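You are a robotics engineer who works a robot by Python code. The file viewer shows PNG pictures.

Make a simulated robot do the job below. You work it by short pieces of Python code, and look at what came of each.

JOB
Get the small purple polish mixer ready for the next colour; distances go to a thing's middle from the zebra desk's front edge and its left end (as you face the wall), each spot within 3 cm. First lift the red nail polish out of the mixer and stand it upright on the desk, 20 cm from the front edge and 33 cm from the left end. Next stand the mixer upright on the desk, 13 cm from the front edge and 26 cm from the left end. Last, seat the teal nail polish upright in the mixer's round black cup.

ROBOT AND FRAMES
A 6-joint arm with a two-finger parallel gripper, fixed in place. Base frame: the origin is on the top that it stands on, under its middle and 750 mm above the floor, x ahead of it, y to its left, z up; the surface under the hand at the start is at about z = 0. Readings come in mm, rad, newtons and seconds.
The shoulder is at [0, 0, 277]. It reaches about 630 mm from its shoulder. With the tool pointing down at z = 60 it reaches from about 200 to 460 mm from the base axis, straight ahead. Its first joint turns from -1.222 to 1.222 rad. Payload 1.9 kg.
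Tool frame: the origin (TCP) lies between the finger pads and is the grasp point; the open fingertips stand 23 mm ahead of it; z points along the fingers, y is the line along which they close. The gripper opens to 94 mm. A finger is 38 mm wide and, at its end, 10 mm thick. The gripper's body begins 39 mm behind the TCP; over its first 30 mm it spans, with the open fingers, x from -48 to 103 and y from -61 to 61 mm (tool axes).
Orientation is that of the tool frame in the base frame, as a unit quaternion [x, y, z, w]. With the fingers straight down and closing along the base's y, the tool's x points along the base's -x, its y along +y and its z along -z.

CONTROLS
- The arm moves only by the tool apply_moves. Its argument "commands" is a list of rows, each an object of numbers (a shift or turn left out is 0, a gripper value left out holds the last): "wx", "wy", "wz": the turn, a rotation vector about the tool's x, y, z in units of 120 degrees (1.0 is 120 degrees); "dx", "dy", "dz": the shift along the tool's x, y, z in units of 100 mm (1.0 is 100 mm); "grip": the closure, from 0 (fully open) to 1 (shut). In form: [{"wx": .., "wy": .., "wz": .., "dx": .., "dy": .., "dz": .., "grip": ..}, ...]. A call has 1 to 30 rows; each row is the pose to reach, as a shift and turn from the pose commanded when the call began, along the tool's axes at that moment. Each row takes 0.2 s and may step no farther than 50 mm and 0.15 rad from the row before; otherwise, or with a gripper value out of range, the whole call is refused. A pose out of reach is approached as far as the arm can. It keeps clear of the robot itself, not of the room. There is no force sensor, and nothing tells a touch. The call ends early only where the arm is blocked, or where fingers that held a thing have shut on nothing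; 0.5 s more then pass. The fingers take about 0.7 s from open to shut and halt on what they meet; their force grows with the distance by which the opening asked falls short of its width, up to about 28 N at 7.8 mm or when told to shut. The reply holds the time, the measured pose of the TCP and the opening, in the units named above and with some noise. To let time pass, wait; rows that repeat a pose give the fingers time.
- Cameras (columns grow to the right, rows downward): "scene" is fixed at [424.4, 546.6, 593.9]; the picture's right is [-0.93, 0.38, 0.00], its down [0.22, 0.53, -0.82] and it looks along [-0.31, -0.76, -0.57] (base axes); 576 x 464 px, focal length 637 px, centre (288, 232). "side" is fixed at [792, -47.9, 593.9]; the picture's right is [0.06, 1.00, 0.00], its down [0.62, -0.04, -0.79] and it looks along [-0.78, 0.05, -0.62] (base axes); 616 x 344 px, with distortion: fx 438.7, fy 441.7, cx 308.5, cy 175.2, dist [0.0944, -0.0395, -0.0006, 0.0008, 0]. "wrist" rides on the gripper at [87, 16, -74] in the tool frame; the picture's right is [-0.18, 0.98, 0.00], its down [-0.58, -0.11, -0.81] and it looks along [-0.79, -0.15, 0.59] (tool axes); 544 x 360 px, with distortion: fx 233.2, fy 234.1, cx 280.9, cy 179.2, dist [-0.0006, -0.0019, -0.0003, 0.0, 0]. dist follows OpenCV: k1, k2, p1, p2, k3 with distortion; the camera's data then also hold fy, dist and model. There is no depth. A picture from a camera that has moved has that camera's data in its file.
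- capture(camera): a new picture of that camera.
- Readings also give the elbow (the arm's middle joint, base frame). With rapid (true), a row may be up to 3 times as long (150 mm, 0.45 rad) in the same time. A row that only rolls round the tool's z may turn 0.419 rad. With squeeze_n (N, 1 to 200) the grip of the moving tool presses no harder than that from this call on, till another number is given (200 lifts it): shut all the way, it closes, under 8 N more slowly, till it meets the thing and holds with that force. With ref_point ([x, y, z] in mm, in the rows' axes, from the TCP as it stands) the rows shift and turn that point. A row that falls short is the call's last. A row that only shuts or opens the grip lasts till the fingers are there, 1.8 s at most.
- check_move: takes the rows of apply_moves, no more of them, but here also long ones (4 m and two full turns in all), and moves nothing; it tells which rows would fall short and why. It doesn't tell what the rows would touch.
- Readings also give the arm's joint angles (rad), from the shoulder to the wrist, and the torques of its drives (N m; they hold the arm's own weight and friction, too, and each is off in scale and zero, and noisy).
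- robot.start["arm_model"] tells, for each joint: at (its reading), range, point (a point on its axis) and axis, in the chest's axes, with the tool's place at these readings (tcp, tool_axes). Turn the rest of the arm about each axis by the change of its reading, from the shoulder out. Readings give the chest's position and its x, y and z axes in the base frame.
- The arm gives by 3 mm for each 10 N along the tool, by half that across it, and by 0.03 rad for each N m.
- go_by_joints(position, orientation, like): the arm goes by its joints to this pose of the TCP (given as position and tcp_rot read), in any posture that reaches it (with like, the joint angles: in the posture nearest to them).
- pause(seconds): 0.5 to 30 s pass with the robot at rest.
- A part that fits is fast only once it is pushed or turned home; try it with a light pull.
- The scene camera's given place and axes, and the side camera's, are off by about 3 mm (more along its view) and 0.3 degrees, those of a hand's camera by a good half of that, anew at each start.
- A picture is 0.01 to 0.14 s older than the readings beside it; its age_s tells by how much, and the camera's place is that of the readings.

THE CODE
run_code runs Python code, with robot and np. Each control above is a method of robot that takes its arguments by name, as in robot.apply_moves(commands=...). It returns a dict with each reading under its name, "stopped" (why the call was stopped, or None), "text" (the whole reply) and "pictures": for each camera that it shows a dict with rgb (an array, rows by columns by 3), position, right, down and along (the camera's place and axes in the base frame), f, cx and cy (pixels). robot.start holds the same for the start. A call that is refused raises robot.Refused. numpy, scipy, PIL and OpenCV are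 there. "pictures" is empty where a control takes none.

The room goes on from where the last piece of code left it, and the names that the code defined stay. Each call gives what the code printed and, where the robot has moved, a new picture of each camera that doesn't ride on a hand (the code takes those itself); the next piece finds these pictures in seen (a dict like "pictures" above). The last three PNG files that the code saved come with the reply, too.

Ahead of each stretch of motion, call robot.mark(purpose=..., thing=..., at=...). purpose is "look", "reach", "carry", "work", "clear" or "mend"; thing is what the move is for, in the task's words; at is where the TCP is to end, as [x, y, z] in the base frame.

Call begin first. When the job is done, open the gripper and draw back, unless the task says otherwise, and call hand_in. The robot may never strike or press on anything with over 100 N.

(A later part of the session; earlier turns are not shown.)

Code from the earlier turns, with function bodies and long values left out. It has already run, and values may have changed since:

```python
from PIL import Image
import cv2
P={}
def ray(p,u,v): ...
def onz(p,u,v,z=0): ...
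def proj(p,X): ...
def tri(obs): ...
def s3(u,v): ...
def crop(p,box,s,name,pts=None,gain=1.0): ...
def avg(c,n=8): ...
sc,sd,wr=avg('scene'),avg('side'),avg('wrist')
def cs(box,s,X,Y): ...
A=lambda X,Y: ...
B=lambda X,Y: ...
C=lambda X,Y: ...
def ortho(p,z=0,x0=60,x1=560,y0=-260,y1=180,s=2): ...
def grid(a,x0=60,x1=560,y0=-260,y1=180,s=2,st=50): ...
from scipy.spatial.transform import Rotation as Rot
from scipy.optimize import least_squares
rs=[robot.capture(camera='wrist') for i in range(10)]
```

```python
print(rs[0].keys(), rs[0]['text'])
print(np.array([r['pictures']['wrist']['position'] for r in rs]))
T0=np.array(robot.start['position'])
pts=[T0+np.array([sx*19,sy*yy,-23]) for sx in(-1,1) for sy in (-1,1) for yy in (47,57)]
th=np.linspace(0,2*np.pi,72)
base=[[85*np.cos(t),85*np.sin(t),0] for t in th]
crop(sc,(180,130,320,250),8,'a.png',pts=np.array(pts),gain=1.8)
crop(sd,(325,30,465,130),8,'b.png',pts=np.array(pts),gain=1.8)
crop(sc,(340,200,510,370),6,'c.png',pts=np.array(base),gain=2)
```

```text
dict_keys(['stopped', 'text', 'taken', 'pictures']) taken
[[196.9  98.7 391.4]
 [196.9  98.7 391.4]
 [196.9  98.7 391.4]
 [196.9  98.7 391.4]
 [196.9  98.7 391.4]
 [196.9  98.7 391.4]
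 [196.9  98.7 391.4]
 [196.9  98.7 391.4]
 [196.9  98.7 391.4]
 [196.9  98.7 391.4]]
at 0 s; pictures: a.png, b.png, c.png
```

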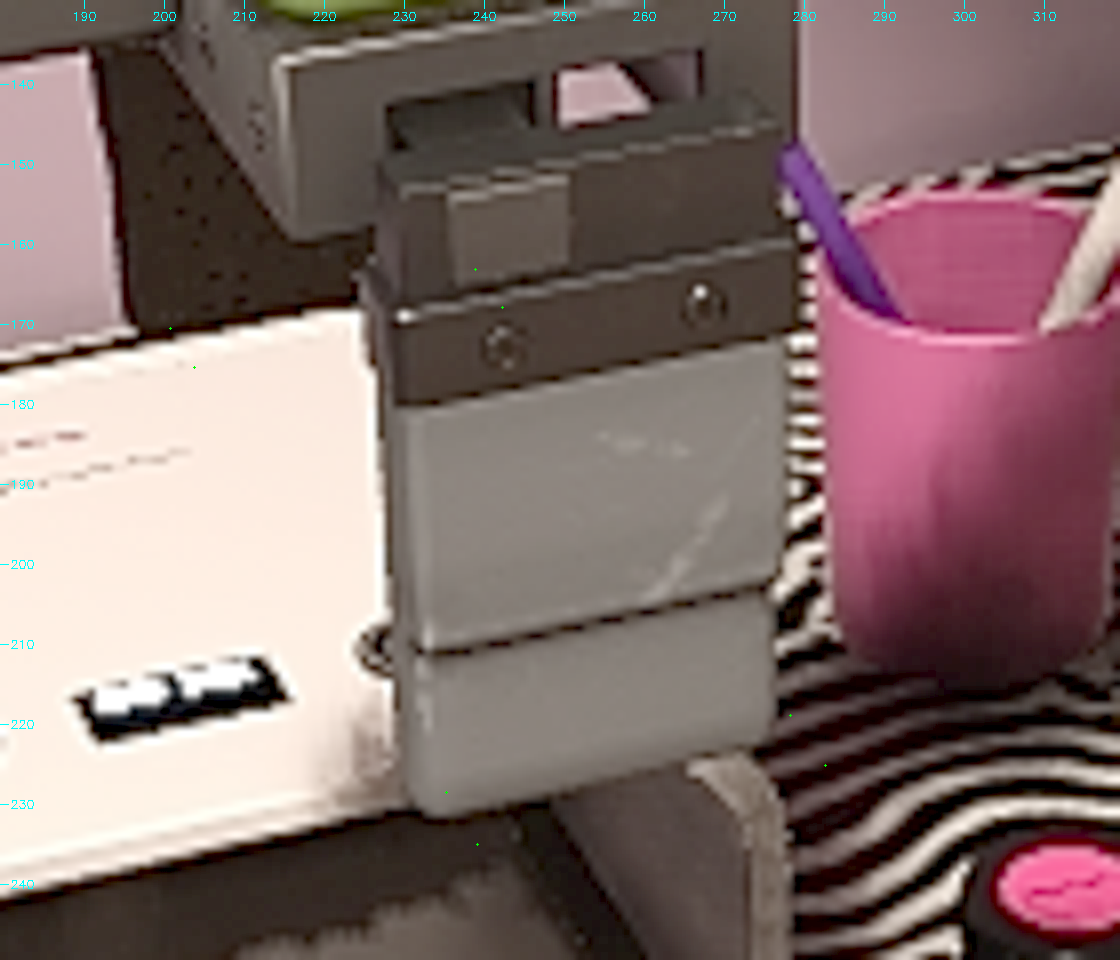

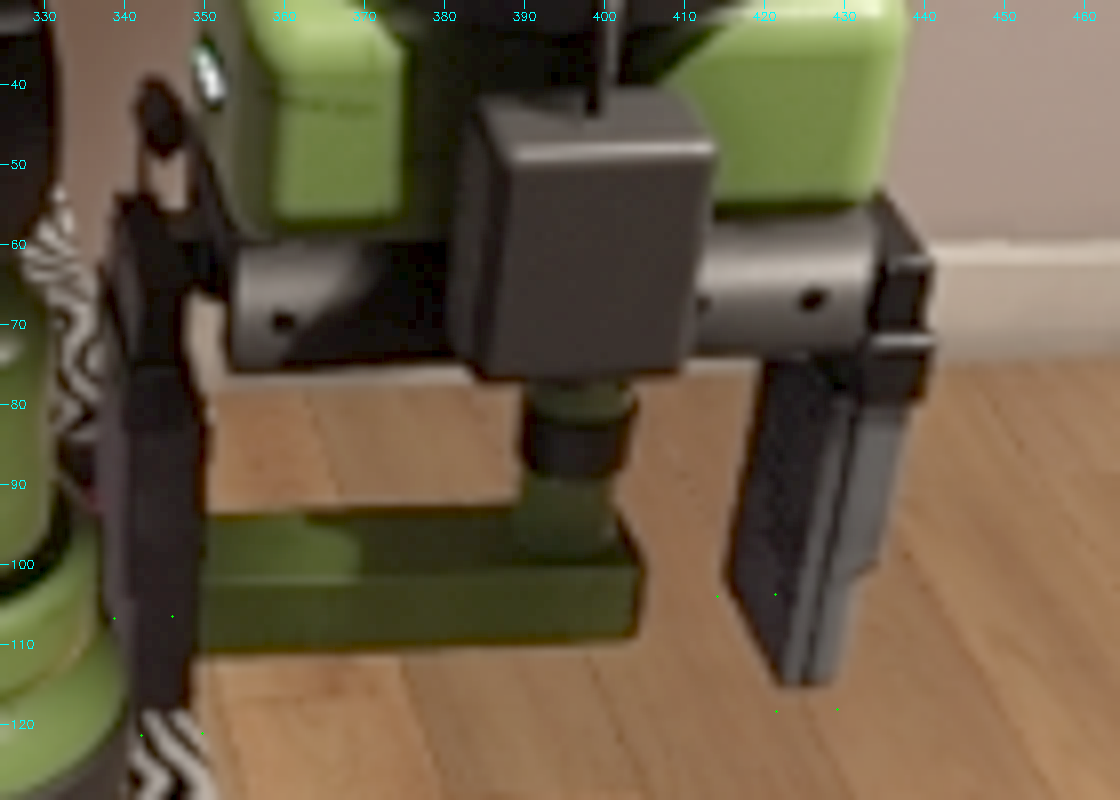

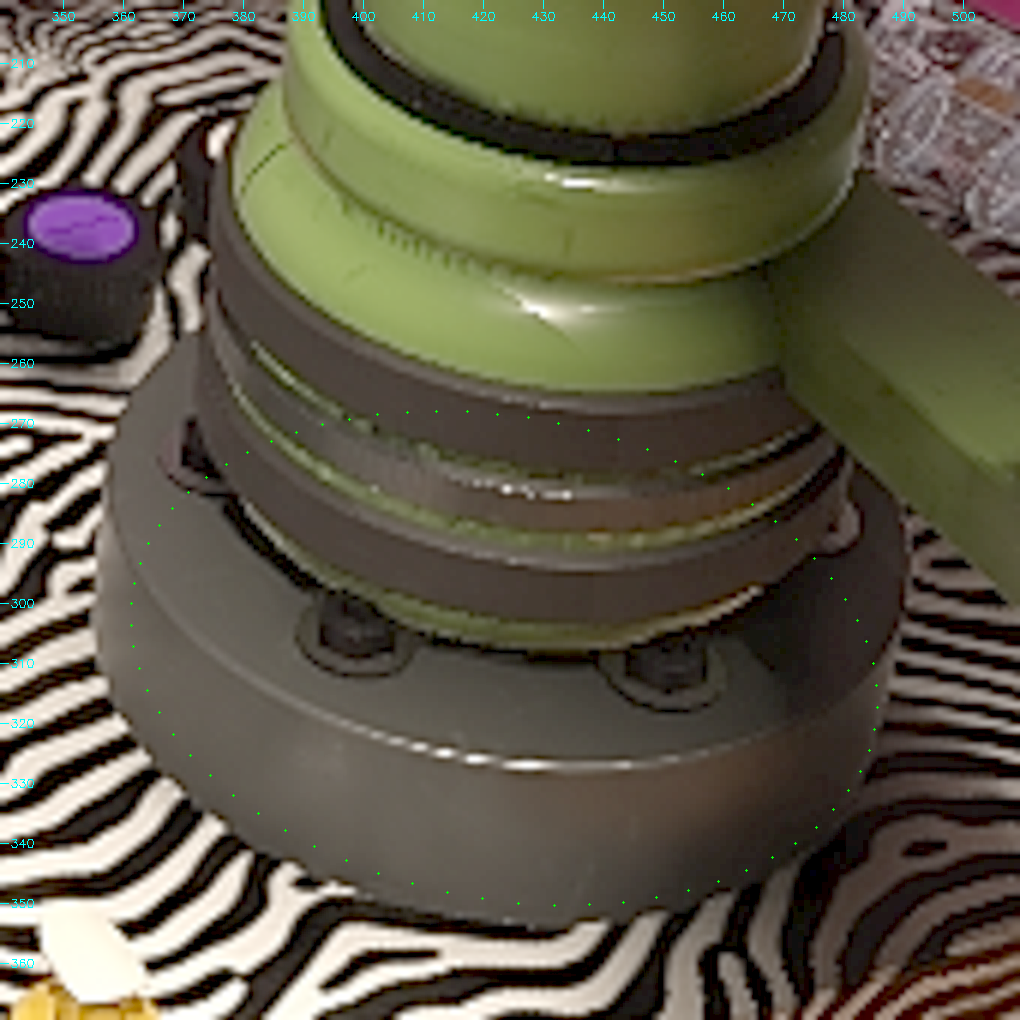

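```python
def gray(a): return cv2.cvtColor(a,cv2.COLOR_RGB2GRAY).astype(np.float32)
def matches(p,q,centers,h=22,sr=18,thr=.8):
    out=[]
    for (x,y) in centers:
        ok=True
        for pp in (p,q):
            uv=proj(pp,[[x+a*h,y+b*h,0] for a in(-1,1) for b in (-1,1)])
            H,W=pp['rgb'].shape[:2]
            if uv.min()<0 or uv[:,0].max()>W or uv[:,1].max()>H: ok=False
        if not ok: continue
        t=gray(ortho(p,0,x-h,x+h,y-h,y+h)); I=gray(ortho(q,0,x-h-sr,x+h+sr,y-h-sr,y+h+sr))
        t=cv2.GaussianBlur(t,(0,0),1.5);I=cv2.GaussianBlur(I,(0,0),1.5)
        m=cv2.matchTemplate(I,t,cv2.TM_CCOEFF_NORMED)
        _,mx,_,(i,j)=cv2.minMaxLoc(m)
        if mx<thr or min(i,j)==0 or i>=m.shape[1]-1 or j>=m.shape[0]-1: continue
        dx=-(i/2-sr);dy=j/2-sr
        out.append((x,y,dx,dy,mx,proj(p,[x,y,0])[0],proj(q,[x+dx,y+dy,0])[0]))
    return out
cen=[(x,y) for x in range(-100,480,30) for y in range(-440,100,30)]
M1=matches(sd,sc,cen);M2=matches(wr,sc,cen);M3=matches(wr,sd,cen)
for M in (M1,M2,M3): print(len(M),[(m[0],m[1],m[2],m[3],round(m[4],2)) for m in M])
crop(sd,(255,110,365,200),10,'b.png',pts=np.array(base)*88/85,gain=2.2)
```

```text
71 [(-100, -440, 13.5, 3.0, 0.85), (-100, -410, 13.0, 3.0, 0.92), (-70, -410, 12.5, 3.0, 0.94), (-70, -260, 12.0, 2.0, 0.93), (-40, -260, 11.5, 1.5, 0.93), (-40, -230, 11.5, 1.5, 0.87), (-10, -260, 11.5, 1.5, 0.95), (-10, -230, 11.5, 1.5, 0.98), (20, -260, 11.5, 1.5, 0.98), (20, -230, 11.0, 1.0, 0.98), (20, -80, 10.5, -12.0, 0.83), (20, 70, 10.0, 0.0, 0.93), (50, -140, 10.5, 1.0, 0.94), (50, -110, 11.0, 0.5, 0.9), (50, -80, 11.0, 0.5, 0.85), (50, -50, 11.0, 0.5, 0.89), (50, 40, 11.0, 0.0, 0.85), (50, 70, 10.5, 0.0, 0.97), (80, -140, 10.5, 0.5, 0.96), (80, -110, 10.5, 0.5, 0.97), (80, -80, 10.5, 0.5, 0.95), (80, -50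, 11.0, 0.5, 0.94), (80, -20, 11.0, 0.5, 0.96), (80, 10, 11.0, 0.5, 0.97), (80, 40, 10.0, 0.0, 0.97), (80, 70, 10.0, 0.0, 0.89), (110, -140, 10.5, 0.5, 0.96), (110, -110, 10.5, 0.5, 0.97), (110, -80, 10.5, 0.5, 0.96), (110, -50, 10.0, 0.0, 0.96), (110, -20, 10.0, 0.0, 0.96), (110, 10, 10.0, 0.0, 0.98), (140, -290, -7.0, -16.5, 0.91), (140, -140, 11.0, 0.0, 0.97), (140, -110, 10.0, 0.5, 0.97), (140, -80, 10.0, 0.5, 0.96), (140, -50, 10.0, 0.0, 0.97), (140, -20, 10.0, 0.0, 0.94), (140, 10, 10.0, 0.0, 0.96), (170, -110, 10.5, 0.0, 0.9), (170, -80, 9.5, 0.5, 0.94), (170, -50, 10.0, 0.0, 0.97), (170, -20, 10.0, 0.0, 0.94), (170, 10, 10.0, 0.0, 0.92), (200, -170, 2.5, 12.5, 0.95), (200, -110, 10.0, 0.0, 0.95), (200, -80, 10.0, 0.0, 0.96), (200, -50, 9.5, -0.5, 0.97), (200, -20, 10.0, 0.0, 0.95), (200, 10, 10.0, 0.0, 0.97), (230, -140, 15.0, -13.5, 0.86), (230, -110, 10.0, 0.0, 0.9), (230, -80, 10.0, 0.0, 0.97), (230, -50, 10.0, 0.0, 0.87), (260, -110, 10.0, -0.5, 0.9), (260, 40, 9.5, -0.5, 0.83), (260, 70, 9.5, -0.5, 0.92), (290, -110, 10.0, -0.5, 0.92), (290, 70, 9.5, -0.5, 0.82), (350, -440, 11.0, 0.0, 0.9), (350, -410, 11.5, 0.0, 0.82), (350, -290, 11.5, -0.5, 0.89), (350, -260, 12.0, 0.0, 0.9), (350, -230, 12.5, 0.0, 0.87), (380, -380, 10.5, -0.5, 0.99), (380, -320, 10.5, -0.5, 0.86), (380, -290, 10.5, -0.5, 0.98), (380, -260, 10.0, -0.5, 0.98), (380, -230, 10.0, -0.5, 0.97), (410, -20, 10.0, -1.0, 0.81), (410, 10, 10.0, -1.0, 0.96)]
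43 [(290, -200, 8.5, -5.0, 0.99), (290, -170, 7.5, -5.0, 0.95), (320, -200, 1.0, -7.0, 0.87), (320, -170, -15.0, -12.0, 0.9), (410, -440, 13.0, -2.5, 0.93), (410, -410, 13.5, -2.5, 0.89), (410, -380, 13.5, -2.0, 0.85), (410, -350, 15.0, -4.0, 0.8), (410, -320, 14.5, -3.0, 0.96), (410, -290, 14.5, -2.5, 0.97), (410, -260, 14.5, -2.5, 0.96), (410, -230, 14.0, -2.0, 0.98), (410, -200, 15.5, -3.0, 0.95), (410, -110, 13.5, -1.0, 0.9), (410, 10, 12.5, 0.5, 0.83), (440, -440, 14.0, -4.0, 0.89), (440, -410, 14.5, -4.0, 0.91), (440, -380, 15.5, -4.0, 0.94), (440, -350, 15.0, -3.5, 0.96), (440, -320, 15.0, -3.0, 0.97), (440, -290, 15.0, -3.0, 0.95), (440, -260, 14.5, -2.5, 0.9), (440, -230, 14.0, -2.0, 0.96), (440, -200, 14.5, -2.0, 0.97), (440, -140, 13.5, -1.0, 0.8), (440, -110, 13.5, -1.0, 0.98), (440, -80, 13.5, -0.5, 0.86), (440, -20, 12.5, 0.5, 0.81), (440, 10, 13.0, 0.5, 0.95), (440, 40, 12.5, 1.0, 0.88), (470, -440, 16.5, -4.5, 0.86), (470, -410, 16.5, -4.0, 0.94), (470, -380, 16.0, -4.0, 0.9), (470, -350, 16.0, -3.5, 0.87), (470, -320, 16.0, -3.0, 0.92), (470, -290, 15.5, -3.0, 0.88), (470, -260, 15.5, -2.5, 0.84), (470, -140, 15.0, -1.0, 0.87), (470, -110, 14.5, -1.0, 0.94), (470, -80, 14.0, -0.5, 0.95), (470, -50, 13.5, -0.5, 0.83), (470, 10, 13.5, 0.5, 0.93), (470, 40, 13.5, 1.0, 0.96)]
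9 [(320, -110, 1.5, 0.0, 0.84), (350, -80, 2.0, 0.0, 0.91), (350, 70, 1.5, 1.5, 0.85), (380, -170, 3.0, -0.5, 0.87), (380, -80, 3.0, 0.0, 0.81), (380, 40, 2.0, 1.5, 0.89), (380, 70, 1.5, 2.0, 0.85), (410, 10, 2.5, 1.5, 0.86), (410, 40, 2.5, 1.5, 0.9)]
at 0 s; pictures: b.png
```

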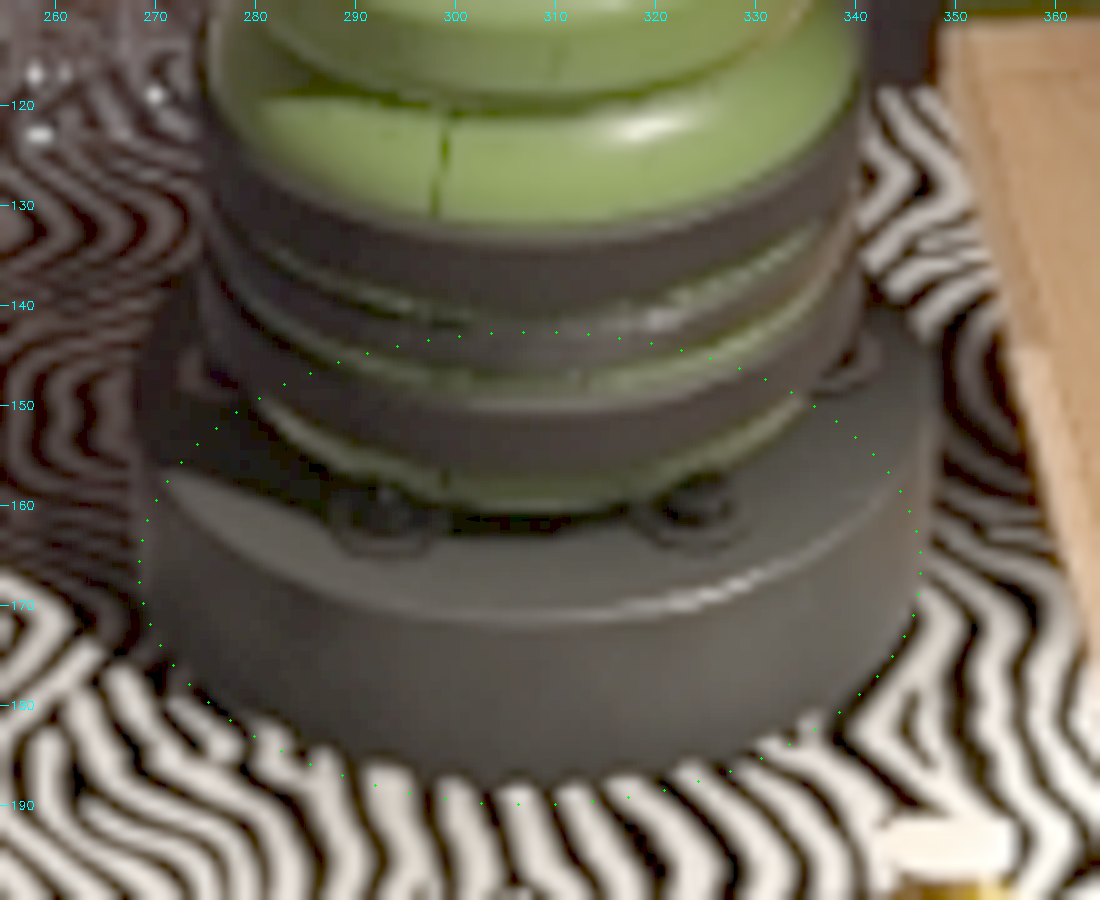

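```python
def adj(p,d):
    q=dict(p); R=Rot.from_rotvec(np.radians(d[3:6]))
    q['position']=p['position']+d[:3]
    for k in ['right','down','along']: q[k]=R.apply(p[k])
    return q
M1g=[m for m in M1 if abs(m[2]-11)<3 and abs(m[3])<3.5 and m[4]>.9 and np.hypot(m[0],m[1])>105]
M2g=[m for m in M2 if m[0]>400 and m[4]>.85]
M3g=M3
bsc=[cs((340,200),6,*q) for q in [(96,630),(110,705),(160,785),(250,852),(410,910),(560,925),(670,911),(745,887),(840,820),(888,735)]]
bsd=[cs((255,110),10,*q) for q in [(137,570),(175,678),(270,737),(400,770),(520,786),(640,775),(760,735),(865,675),(920,595)]]
FT=np.array([283.6,83.6,317.7])
def res(v):
    a,b,c=adj(sc,v[:6]),adj(sd,v[6:12]),adj(wr,v[12:18]); Rb=v[18]; dz=v[19]; F=FT+v[20:23]
    r=[v[:3]/3,v[3:6]/.3,v[6:9]/3,v[9:12]/.3,v[12:15]/1.8,v[15:18]/.22,[dz/1.5],v[20:23]/.7]
    for M,p,q in((M1g,b,a),(M2g,c,a),(M3g,c,b)):
        for m in M: r.append((onz(p,*m[5])-onz(q,*m[6]))[:2]/.7)
    r.append([(np.linalg.norm(onz(a,*u)[:2])-Rb)/1 for u in bsc]); r.append([(np.linalg.norm(onz(b,*u)[:2])-Rb)/1.5 for u in bsd])
    # fingertips
    r.append((proj(a,F+[0,57,-23+dz])[0]-cs((180,130),8,600,790))/1.2)
    r.append((proj(a,F+[19,-57,-23+dz])[0][:1]-cs((180,130),8,124,300)[0])/1.2)
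    r.append((proj(b,F+[19,52,-23+dz])[0]-cs((325,30),8,806,688))/1.)
    r.append((proj(b,F+[19,-52,-23+dz])[0]-cs((325,30),8,163,712))/1.)
    r.append((proj(b,F+[-19,47,-23+dz])[0]-cs((325,30),8,724,582))/1.)
    for obs in [[(a,)+A(922,527)[1:],(c,)+C(531,114)[1:]],[(b,)+B(1158,707)[1:],(c,)+C(1120,582)[1:]]]:
        (o1,r1),(o2,r2)=ray(*obs[0]),ray(*obs[1]); n=np.cross(r1,r2); r.append([(o1-o2)@n/np.linalg.norm(n)/.5])
    return np.concatenate(r)
v0=np.zeros(23);v0[18]=88
S=least_squares(res,v0,loss='soft_l1',diff_step=None,x_scale=1.0)
V=S.x;print(V,S.cost); print(res(V)[-32:])
print(np.sqrt(np.diag(np.linalg.inv(S.jac.T@S.jac))))
sc0,sd0,wr0=sc,sd,wr
SC,SD,WR=adj(sc,V[:6]),adj(sd,V[6:12]),adj(wr,V[12:18])
A2=lambda X,Y:(SC,*cs((90,270),8,X,Y)); B2=lambda X,Y:(SD,*cs((220,225),8,X,Y)); C2=lambda X,Y:(WR,*cs((140,0),8,X,Y))
print('button',tri([A2(922,527),C2(531,114)]))
print('red cap top',tri([A2(515,268),B2(727,190),C2(590,668)]),tri([A2(515,268),B2(727,190)]))
print('teal cap top',tri([A2(180,133),B2(175,535),C2(222,795)]),tri([A2(180,133),B2(175,535)]))
print('ring',tri([A2(568,640),B2(728,452),C2(660,440)]),tri([A2(568,640),B2(728,452)]))
print('left end scene',[onz(SC,*s3(*q)) for q in [(52,613),(90,925),(140,1390)]])
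print('front side',[onz(SD,*s3(*q)) for q in [(1222,1030),(1135,680),(1055,370)]])
print('wrist',[onz(WR,*s3(*q)) for q in [(953,320),(933,5),(185,436),(620,372)]])
```

```text
[-3.38 -2.03 -5.79 -0.14  0.23 -0.1   0.83 -0.8  -1.83  0.05 -0.09 -0.07
  1.36  0.37  1.    0.04 -0.41  0.25 89.2   0.21  0.2   0.05  0.05] 35.16707172663652
[-0.08 -0.02 -0.69  0.71  2.37  1.96  0.36 -0.35 -0.7  -0.41  0.07  1.88
 -0.83  1.65  0.32 -1.95 -1.27 -1.43 -1.96 -0.27  0.43  0.56 -0.15 -0.14
 -0.15  0.38  0.8   0.36 -1.02 -0.56  1.2   0.63]
[1.85 1.52 1.94 0.08 0.08 0.15 1.82 1.98 1.92 0.12 0.09 0.13 1.46 0.87
 1.31 0.1  0.2  0.17 0.61 0.98 0.66 0.61 0.66]
button (array([299.2, -17.4,  38.9]), [0.3, 0.3])
red cap top (array([353.9, -17.7, 109.5]), [0.4, 0.5, 0.8]) (array([353.8, -17.2, 109.5]), [0.0, 0.0])
teal cap top (array([ 390.1, -119.7,   66.8]), [0.2, 0.5, 0.6]) (array([ 390.2, -119.3,   66.8]), [0.1, 0.1])
ring (array([354.1, -17.2,  35.7]), [0.5, 0.4, 0.6]) (array([354.6, -16.9,  36.4]), [0.1, 0.1])
left end scene [array([ 500.19, -487.77,    0.  ]), array([ 498.93, -199.48,    0.  ]), array([499.93,  64.82,   0.  ])]
front side [array([443.76, 117.85,   0.  ]), array([207.28, 121.51,   0.  ]), array([-162.61,  123.14,    0.  ])]
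wrist [array([500.26, 120.14,   0.  ]), array([322.69, 120.68,   0.  ]), array([ 497.98, -483.76,    0.  ]), array([ 500.92, -117.7 ,    0.  ])]
at 0 s; pictures: none, as the robot has not moved
```

```python
def circ(x,y,z,r,n=40): return [[x+r*np.cos(t),y+r*np.sin(t),z] for t in np.linspace(0,2*np.pi,n,endpoint=False)]
def rect(x,y,z,a,b,n=25):
    t=np.linspace(-1,1,n); return [[x+a*u,y+s*b,z] for u in t for s in(-1,1)]+[[x+a*s,y+u*b,z] for u in t for s in(-1,1)]
def crop(p,box,s,name,pts=None,gain=1.0):
    im=Image.fromarray(p['rgb']).crop(box).resize(((box[2]-box[0])*s,(box[3]-box[1])*s),Image.BICUBIC)
    a=np.array(im).astype(float)
    a=(255*(a/255)**(1/gain)).astype(np.uint8).copy()
    if pts is not None:
        for u,v in proj(p,np.array(pts)):
            if abs(u)<3000 and abs(v)<3000: cv2.circle(a,(int(round((u-box[0]+.5)*s)),int(round((v-box[1]+.5)*s))),2,(0,255,0),-1)
    Image.fromarray(a).save(name)
mod=circ(354,-17.4,109.5,9,20)+circ(354,-17.4,80,9,20)+circ(354,-17.4,66,21)+circ(354,-17.4,36,27)+circ(390,-119.6,67,9,20)+circ(390,-119.6,37.5,9,20)+circ(390,-119.6,0,14.5,26)+rect(334,-17.4,0,60,40)+rect(334,-17.4,36,60,40)
crop(SC,(90,270,250,410),8,'a.png',mod,gain=1.8)
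crop(SD,(220,225,380,344),8,'b.png',mod,gain=1.8)
crop(WR,(140,0,300,120),8,'c.png',mod,gain=1.8)
AM=robot.start['arm_model']; CH=np.array([0,0,277.])
def fk(q):
    R=np.eye(3);t=np.zeros(3);pts=[]
    for i in range(7):
        p=np.array(AM['point'][i]);pts.append(R@p+t+CH)
        if i==2: continue
        a=np.array(AM['axis'][i]);Ri=Rot.from_rotvec(a/np.linalg.norm(a)*(q[i]-AM['at'][i])).as_matrix()
        t=t+R@(p-Ri@p);R=R@Ri
    return R@np.array(AM['tcp'])+t+CH, R@np.array(AM['tool_axes']).T, np.array(pts)
def ik(X,R,q0=None):
    q0=np.array(AM['at'] if q0 is None else q0)
    def f(q):
        x,r,_=fk(q); return np.r_[(x-X)/100,Rot.from_matrix(r@R.T).as_rotvec(),q[2]]
    s=least_squares(f,q0); return s.x,s.cost
RD=np.diag([-1.,1,-1])
def ori(yaw=0,lean=0): # lean>0: fingertips point toward tool +x (toward the base at yaw 0)
    return Rot.from_euler('z',yaw,degrees=True).as_matrix()@RD@Rot.from_euler('y',lean,degrees=True).as_matrix()
for X in [(354,-17,105),(354,-17,150),(170,-80,62),(170,-80,110),(170,-80,150),(225,-10,30),(225,-10,120),(260,-10,150),(390,-120,62)]:
    for l in (0,10,20):
        q,c=ik(np.array(X),ori(-20 if X[0]<200 else 0,l)); print(X,l,q,round(c,5))
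```

```text
(354, -17, 105) 0 [ 0.05  0.89  0.    1.62 -0.19  0.74 -0.24] 0.0
(354, -17, 105) 10 [ 0.04  0.98  0.    1.41 -0.3   1.08 -0.33] 0.0
(354, -17, 105) 20 [ 0.04  1.1  -0.    1.17 -0.43  1.45 -0.45] 0.0
(354, -17, 150) 0 [ 0.05  0.77 -0.    1.61 -0.24  0.9  -0.28] 0.0
(354, -17, 150) 10 [ 0.04  0.87  0.    1.4  -0.35  1.24 -0.38] 0.0
(354, -17, 150) 20 [ 0.04  0.99 -0.    1.16 -0.49  1.6  -0.51] 0.0
(170, -80, 62) 0 [ 0.44  0.83  0.    2.52  0.06 -0.25 -0.03] 0.0
(170, -80, 62) 10 [ 0.43  0.84 -0.    2.38 -0.17  0.11  0.04] 0.0
(170, -80, 62) 20 [ 0.42  0.89  0.    2.23 -0.17  0.43 -0.12] 0.0
(170, -80, 110) 0 [ 0.44  0.58 -0.    2.55  0.01  0.01 -0.1 ] 0.0
(170, -80, 110) 10 [ 0.43  0.62 -0.    2.41 -0.13  0.34 -0.12] 0.0
(170, -80, 110) 20 [ 0.42  0.69  0.    2.26 -0.21  0.63 -0.19] 0.0
(170, -80, 150) 0 [ 0.44  0.37  0.    2.53 -0.07  0.28 -0.16] 0.0
(170, -80, 150) 10 [ 0.43  0.44 -0.    2.39 -0.17  0.56 -0.2 ] 0.0
(170, -80, 150) 20 [ 0.42  0.53  0.    2.25 -0.25  0.83 -0.25] 0.0
(225, -10, 30) 0 [ 0.04  0.98 -0.    2.29  0.04 -0.15 -0.01] 0.0
(225, -10, 30) 10 [ 0.04  1.   -0.    2.14 -0.09  0.2  -0.05] 0.0
(225, -10, 30) 20 [ 0.04  1.05 -0.    1.98 -0.16  0.54 -0.15] 0.0
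(225, -10, 120) 0 [ 0.04  0.57 -0.    2.36 -0.06  0.24 -0.1 ] 0.0
(225, -10, 120) 10 [ 0.04  0.63 -0.    2.21 -0.15  0.55 -0.17] 0.0
(225, -10, 120) 20 [ 0.04  0.71  0.    2.06 -0.24  0.84 -0.24] 0.0
(260, -10, 150) 0 [ 0.04  0.52 -0.    2.17 -0.13  0.53 -0.17] 0.0
(260, -10, 150) 10 [ 0.03  0.6   0.    2.01 -0.22  0.83 -0.24] 0.0
(260, -10, 150) 20 [ 0.03  0.69 -0.    1.85 -0.31  1.11 -0.32] 0.0
(390, -120, 62) 0 [ 0.3   1.17  0.    1.18 -0.24  0.92 -0.54] 0.0
(390, -120, 62) 10 [ 0.28  1.31 -0.    0.86 -0.43  1.34 -0.63] 0.0
(390, -120, 62) 20 [ 0.26  1.6   0.    0.21 -0.76  2.02 -0.93] 0.00021
at 0 s; pictures: a.png, b.png, c.png
```

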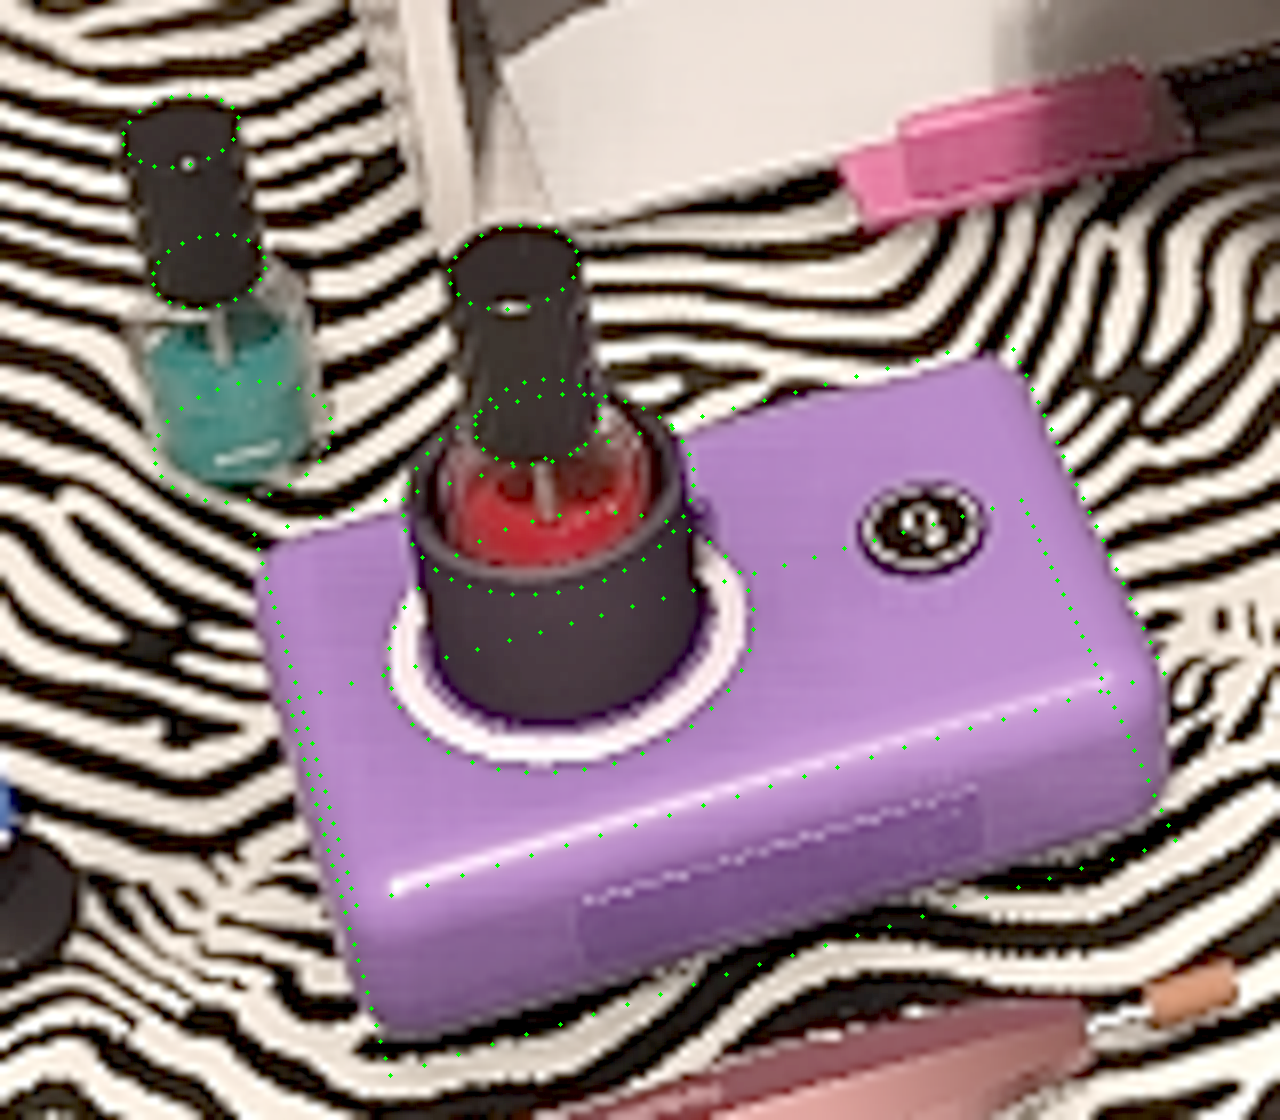

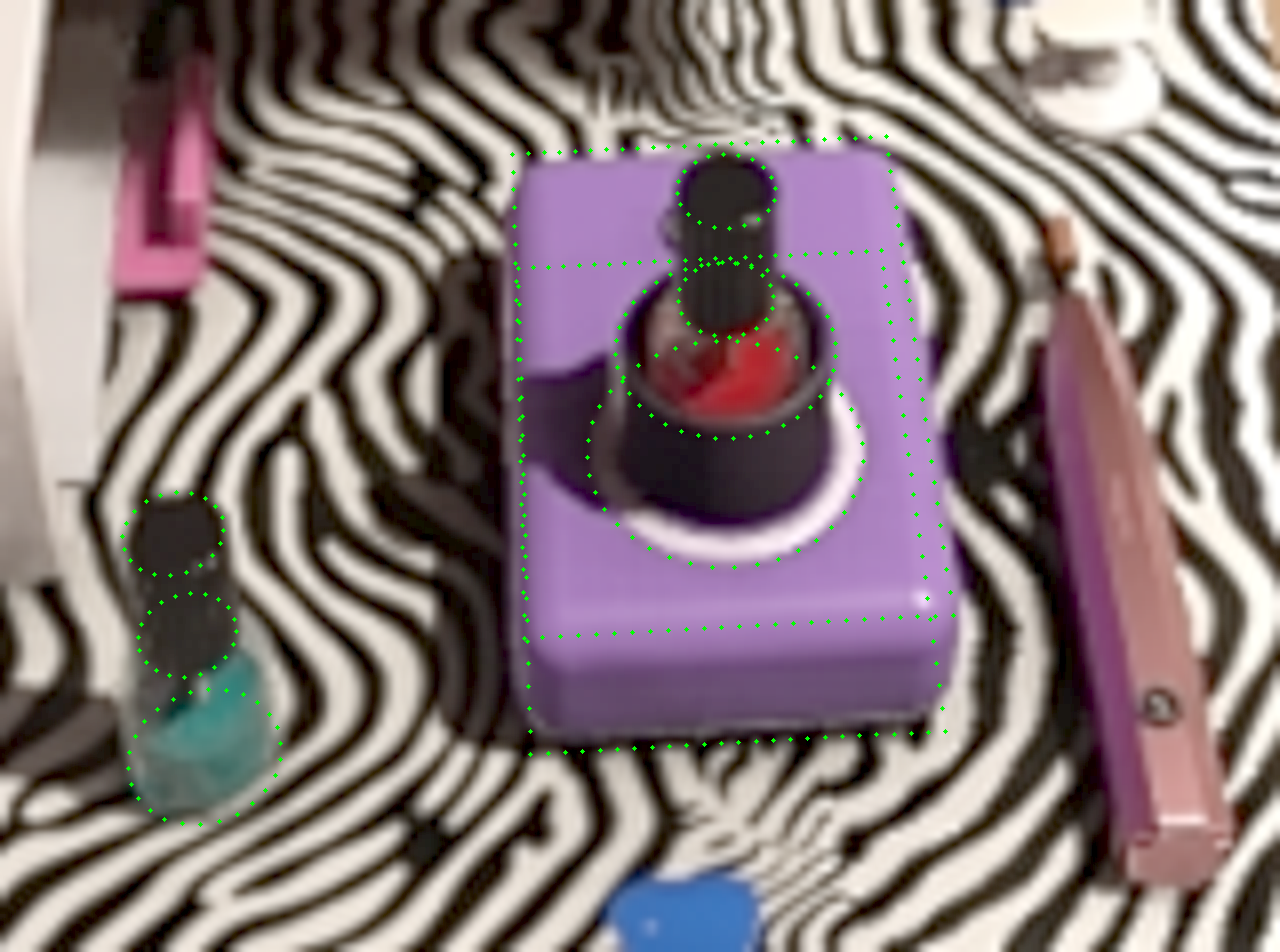

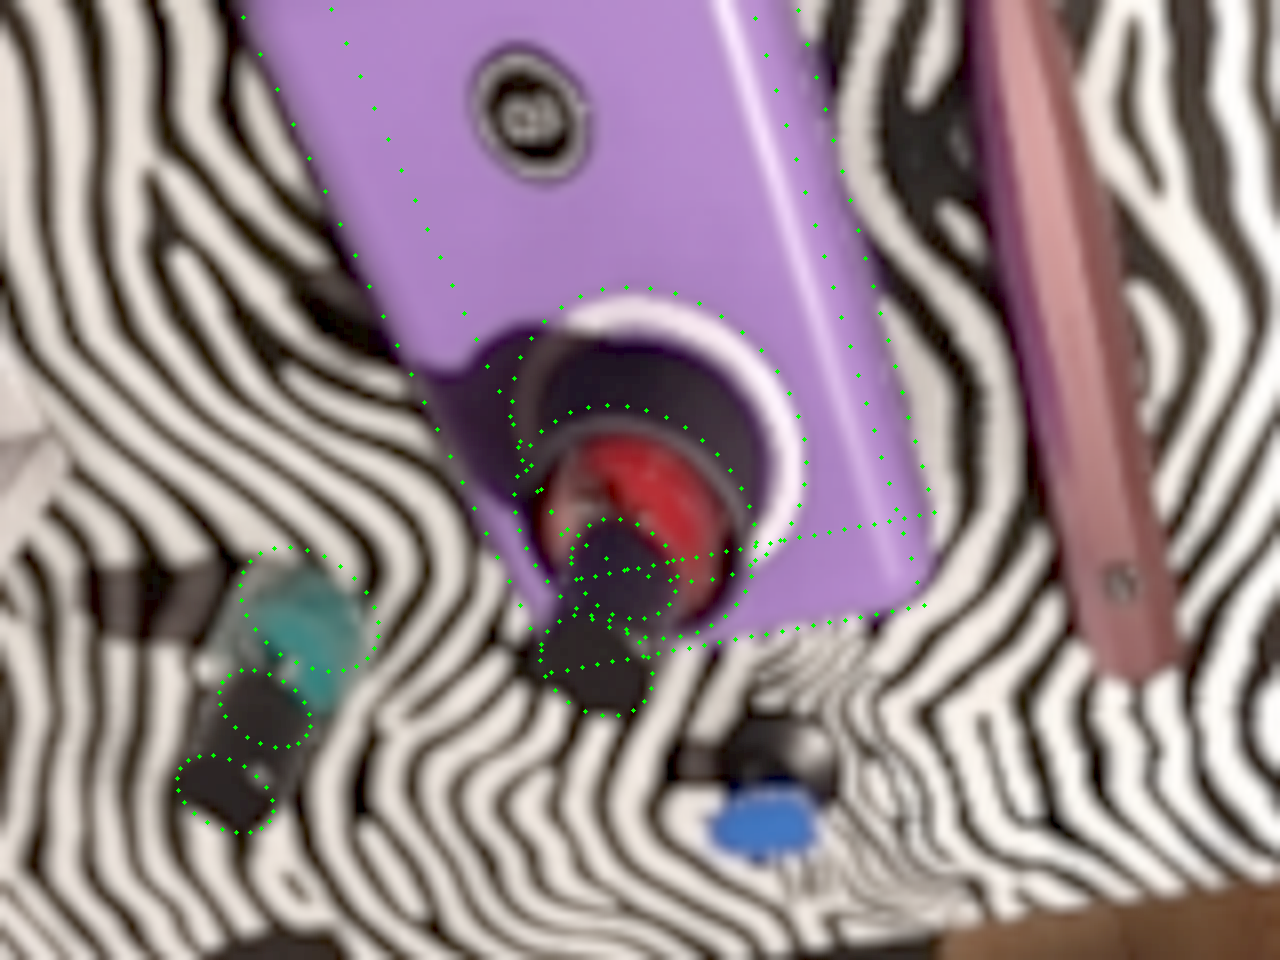

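```python
from scipy.spatial.transform import Slerp
from scipy.ndimage import gaussian_filter1d
Xc=np.array([283.5,83.8,317.6]); Rc=RD.copy(); Gc=0.0
def gw(w): return float(np.clip(1-w/94.,0,1))
def plan(wps,R1=None,g=None,step=35,blend=25,rspan=(0,1),gspan=(0,1),X0=None,R0=None,nmin=2):
    X0=Xc if X0 is None else np.array(X0,float); R0=Rc if R0 is None else R0
    R1=R0 if R1 is None else R1
    W=[X0]+[np.array(w,float) for w in wps]
    pts=[W[0]]
    for i in range(1,len(W)-1):
        a,b=W[i-1]-W[i],W[i+1]-W[i]; la,lb=np.linalg.norm(a),np.linalg.norm(b)
        p0=W[i]+a/la*min(blend,la*(.99 if i==1 else .5)); p2=W[i]+b/lb*min(blend,lb*(.99 if i==len(W)-2 else .5))
        pts+=[(1-t)**2*p0+2*t*(1-t)*W[i]+t*t*p2 for t in np.linspace(0,1,12)]
    pts=np.array(pts+[W[-1]]); s=np.r_[0,np.cumsum(np.linalg.norm(np.diff(pts,axis=0),axis=1))]; L=s[-1]
    ang=Rot.from_matrix(R0.T@R1).magnitude()
    n=int(max(nmin,np.ceil(1.5*L/step),np.ceil(1.5*ang/.12/(rspan[1]-rspan[0]))))
    sl=Slerp([0,1],Rot.from_matrix([R0,R1])); out=[]
    for k in range(1,n+1):
        t=k/n;u=t*t*(3-2*t)
        X=np.array([np.interp(u*L,s,pts[:,j]) for j in range(3)])
        R=sl(np.clip((u-rspan[0])/(rspan[1]-rspan[0]),0,1)).as_matrix()
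        out.append((X,R,None if g is None or u<gspan[0] else g))
    return out
def rows(pl):
    o=[]
    for X,R,g in pl:
        d=Rc.T@(X-Xc)/100; w=Rot.from_matrix(Rc.T@R).as_rotvec()/np.radians(120)
        r=dict(zip(['dx','dy','dz','wx','wy','wz'],map(float,np.r_[d,w])))
        if g is not None: r['grip']=float(g)
        o.append(r)
    return o
def run(pl,**kw):
    global Xc,Rc,last
    last=robot.apply_moves(commands=rows(pl),**kw)
    Xc,Rc=pl[-1][0].copy(),pl[-1][1].copy()
    e=(Rot.from_quat(last['tcp_rot'])*Rot.from_matrix(Rc).inv()).as_rotvec()
    print('stopped',last['stopped'],'cmd',Xc,'meas',last['position'],'roterr deg',np.degrees(e),'w',last['gripper_width'],'\n q',last['joint angles'],'tau',last['joint torques'])
    return last
print('lamp btn',tri([(SC,*s3(518,669)),(SD,*s3(606,688)),(WR,*s3(206,166))]))
Rr=ori(0,14); Rp=ori(-12,14)
p1=plan([(354,-17.5,190),(354,-17.5,150)],Rr,gw(50),blend=40)
chk=[p1[-1],(np.array([354,-17.5,106.]),Rr,None),(np.array([354,-17.5,160.]),Rr,None),(np.array([170,-78,140.]),Rp,None),(np.array([170,-78,62.]),Rp,None)]
print(robot.check_move(commands=rows(chk))['text'])
for X,R,_ in chk: print(ik(X,R)[0])
```

```text
lamp btn (array([ 292.4, -183.9,   98.6]), [0.7, 0.4, 0.6])
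every row is in reach
[ 0.04  0.91  0.    1.31 -0.4   1.38 -0.43]
[ 0.04  1.02  0.    1.32 -0.35  1.23 -0.38]
[ 0.04  0.89 -0.    1.3  -0.42  1.42 -0.44]
[ 0.39  0.51 -0.    2.35 -0.24  0.61 -0.26]
[ 0.39  0.86  0.    2.33 -3.3  -0.24  3.24]
at 0 s; pictures: scene, side
```

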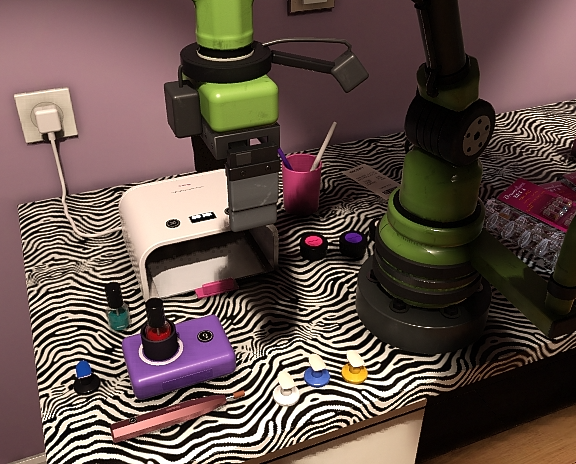

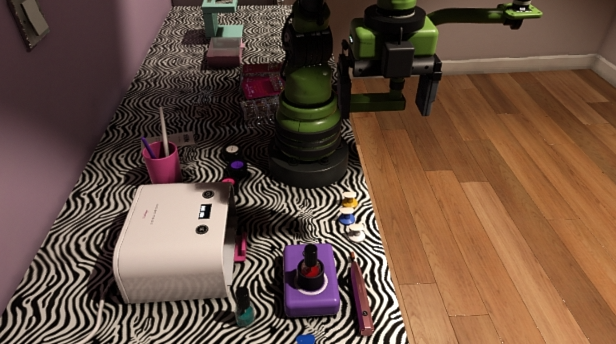

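```python
robot.mark(purpose='reach',thing='red nail polish',at=[354,-17.5,106])
run(p1)
# wrist correction in the camera's own frame
Cw0=np.stack([wr0['right'],wr0['down'],wr0['along']],1)
dW=np.r_[Cw0.T@V[12:15],Cw0.T@V[15:18]]
def look(n=5):
    a,b,c=avg('scene',n),avg('side',n),avg('wrist',n)
    Cw=np.stack([c['right'],c['down'],c['along']],1)
    return adj(a,V[:6]),adj(b,V[6:12]),adj(c,np.r_[Cw@dW[:3],Cw@dW[3:]])
def around(p,X,h,s,name,pts=None,gain=1.8):
    u,v=proj(p,X)[0].round().astype(int); crop(p,(u-h,v-h,u+h,v+h),s,name,pts,gain)
def tips(w,X=None,R=None):
    X=np.array(last['position']) if X is None else X; R=Rot.from_quat(last['tcp_rot']).as_matrix() if R is None else R
    return [list(X+R@np.array([sx*19,sy*yy,23])) for sx in(-1,1) for sy in(-1,1) for yy in (w/2,w/2+10)]
a,b,c=look(); L1=(a,b,c)
mod=circ(354,-17.4,109.5,9,20)+circ(354,-17.4,80,9,20)+circ(354,-17.4,67,20)+circ(354,-17.4,36,26.5)+circ(390,-119.6,67,9,20)+circ(390,-119.6,0,14.5,26)+rect(334,-17.4,30,60,42.5)+tips(last['gripper_width'])
around(a,[354,-17,90],80,6,'a.png',mod);around(b,[354,-17,90],70,7,'b.png',mod);crop(c,(0,0,544,360),3,'c.png',mod,1.8)
```

```text
stopped None cmd [354.  -17.5 150. ] meas [355.6, -17.4, 151.7] roterr deg [-0.01  0.25 -0.11] w 49.6 
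 q [0.045, 0.916, 0.0, 1.299, -0.405, 1.386, -0.431] tau [-0.56, -6.34, 0.06, -2.14, -0.09, 0.24, -0.05]
at 2 s; pictures: scene, side, a.png, b.png, c.png
```

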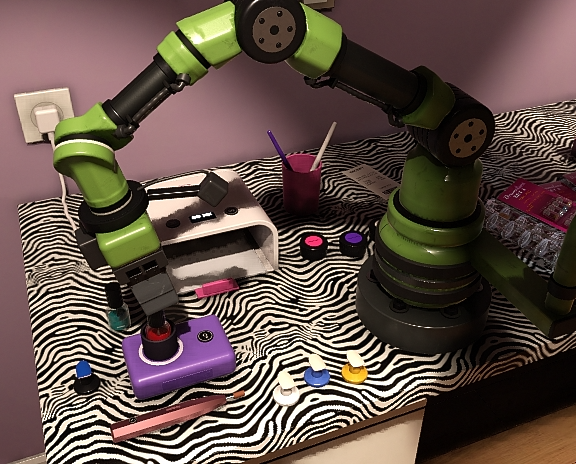

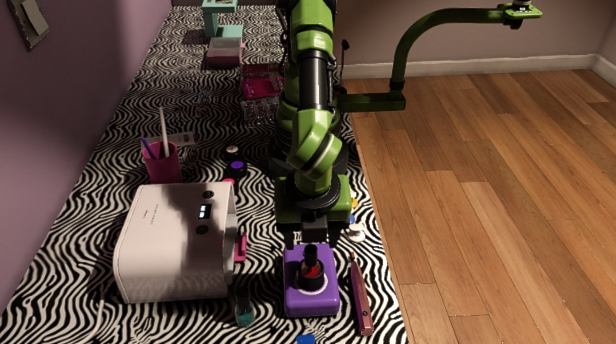

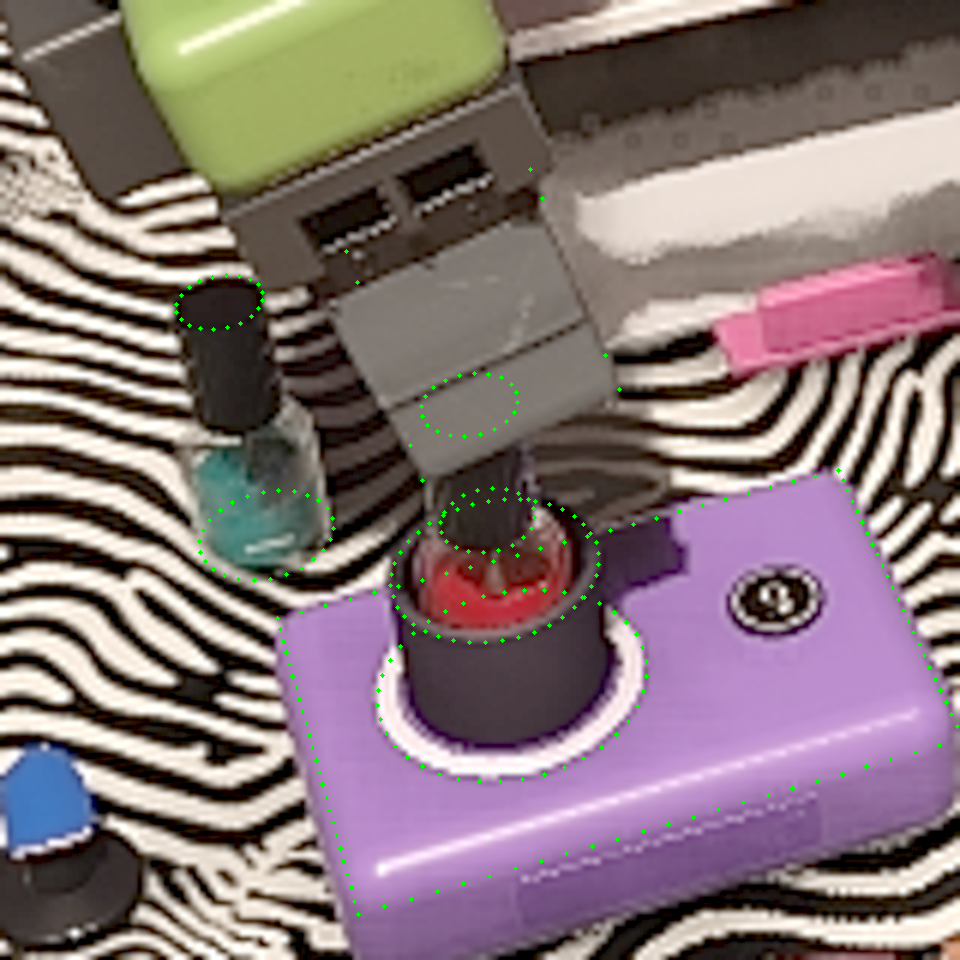

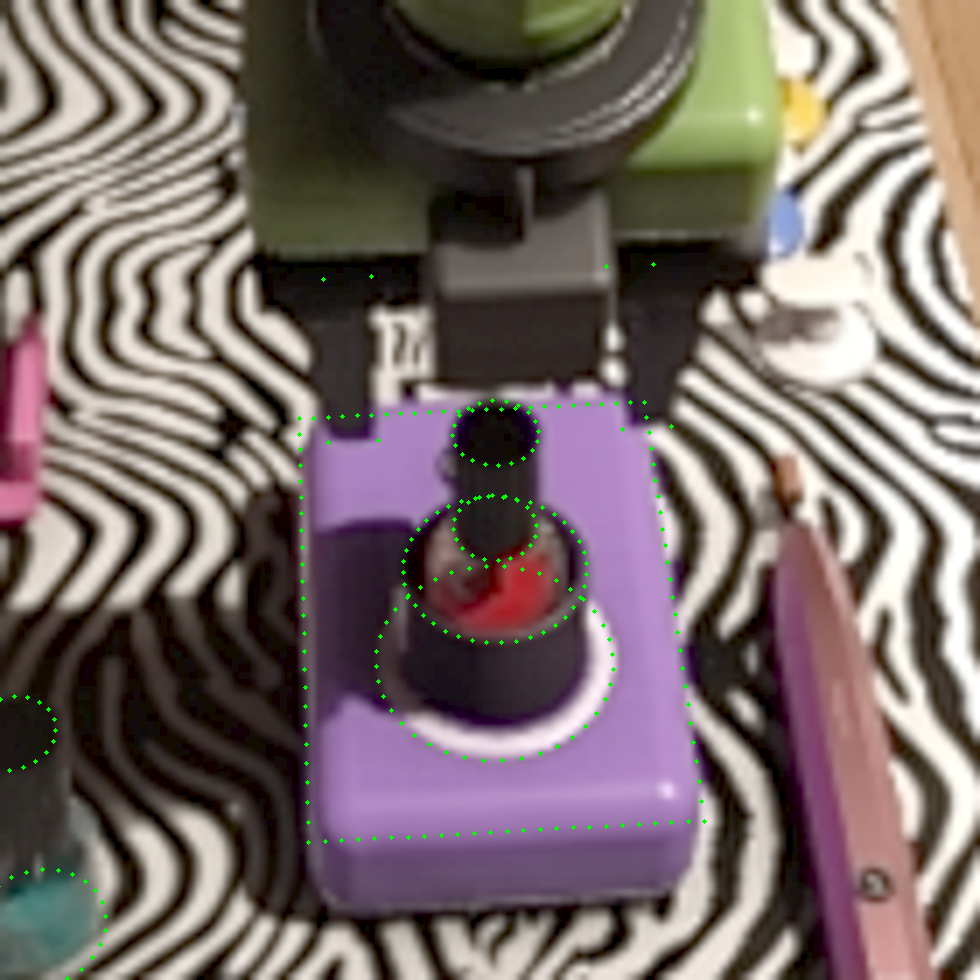

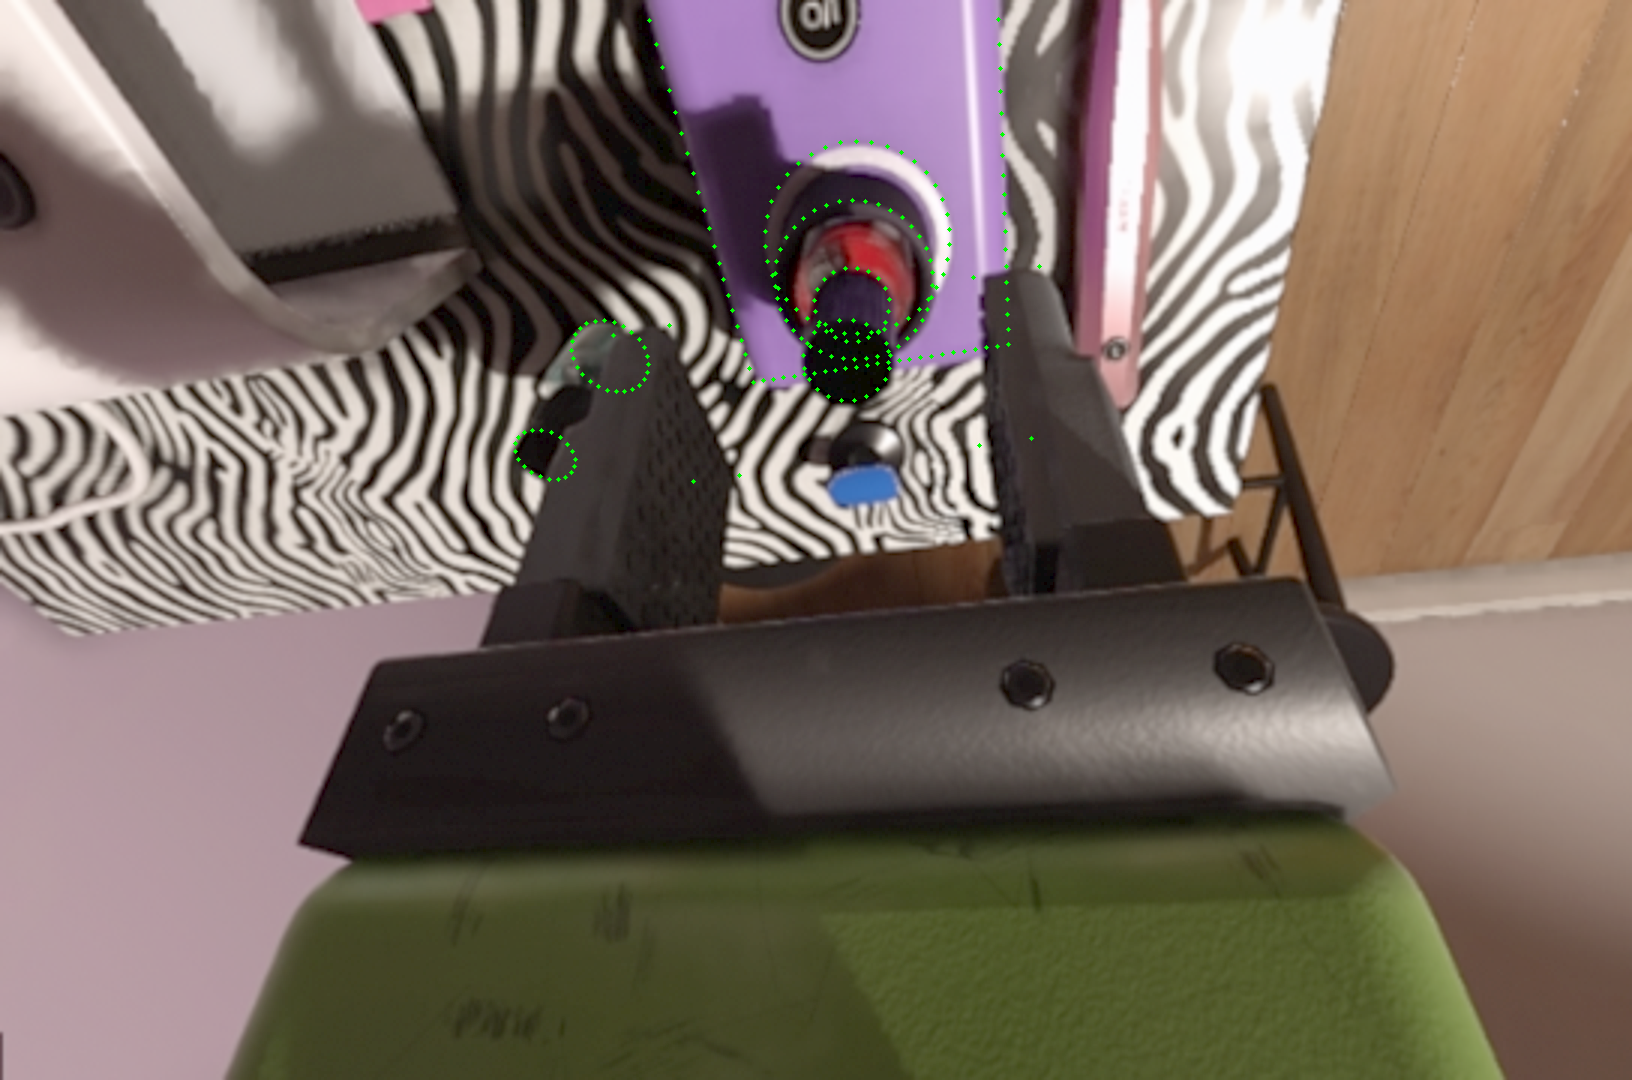

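```python
pl=plan([(353.5,-17.4,104.5)],step=20)
pl.append((pl[-1][0],pl[-1][1],1.0))
run(pl,squeeze_n=16)
Gred=dict(last)
a,b,c=look(); L2=(a,b,c)
mod=circ(354,-17.4,109.5,9,20)+circ(354,-17.4,80,9,20)+circ(354,-17.4,67,20)+tips(last['gripper_width'])
around(a,[354,-17,90],60,8,'a.png',mod);around(b,[354,-17,90],50,9,'b.png',mod);crop(c,(170,0,390,220),4,'c.png',mod,1.8)
```

```text
stopped None cmd [353.5 -17.4 104.5] meas [353.5, -17.6, 105.5] roterr deg [-0.01  0.25 -0.11] w 18.7 
 q [0.044, 1.026, 0.0, 1.314, -0.353, 1.23, -0.375] tau [-0.29, -6.54, 0.05, -1.86, -0.04, 0.25, -0.02]
at 5 s; pictures: scene, side, a.png, b.png, c.png
```

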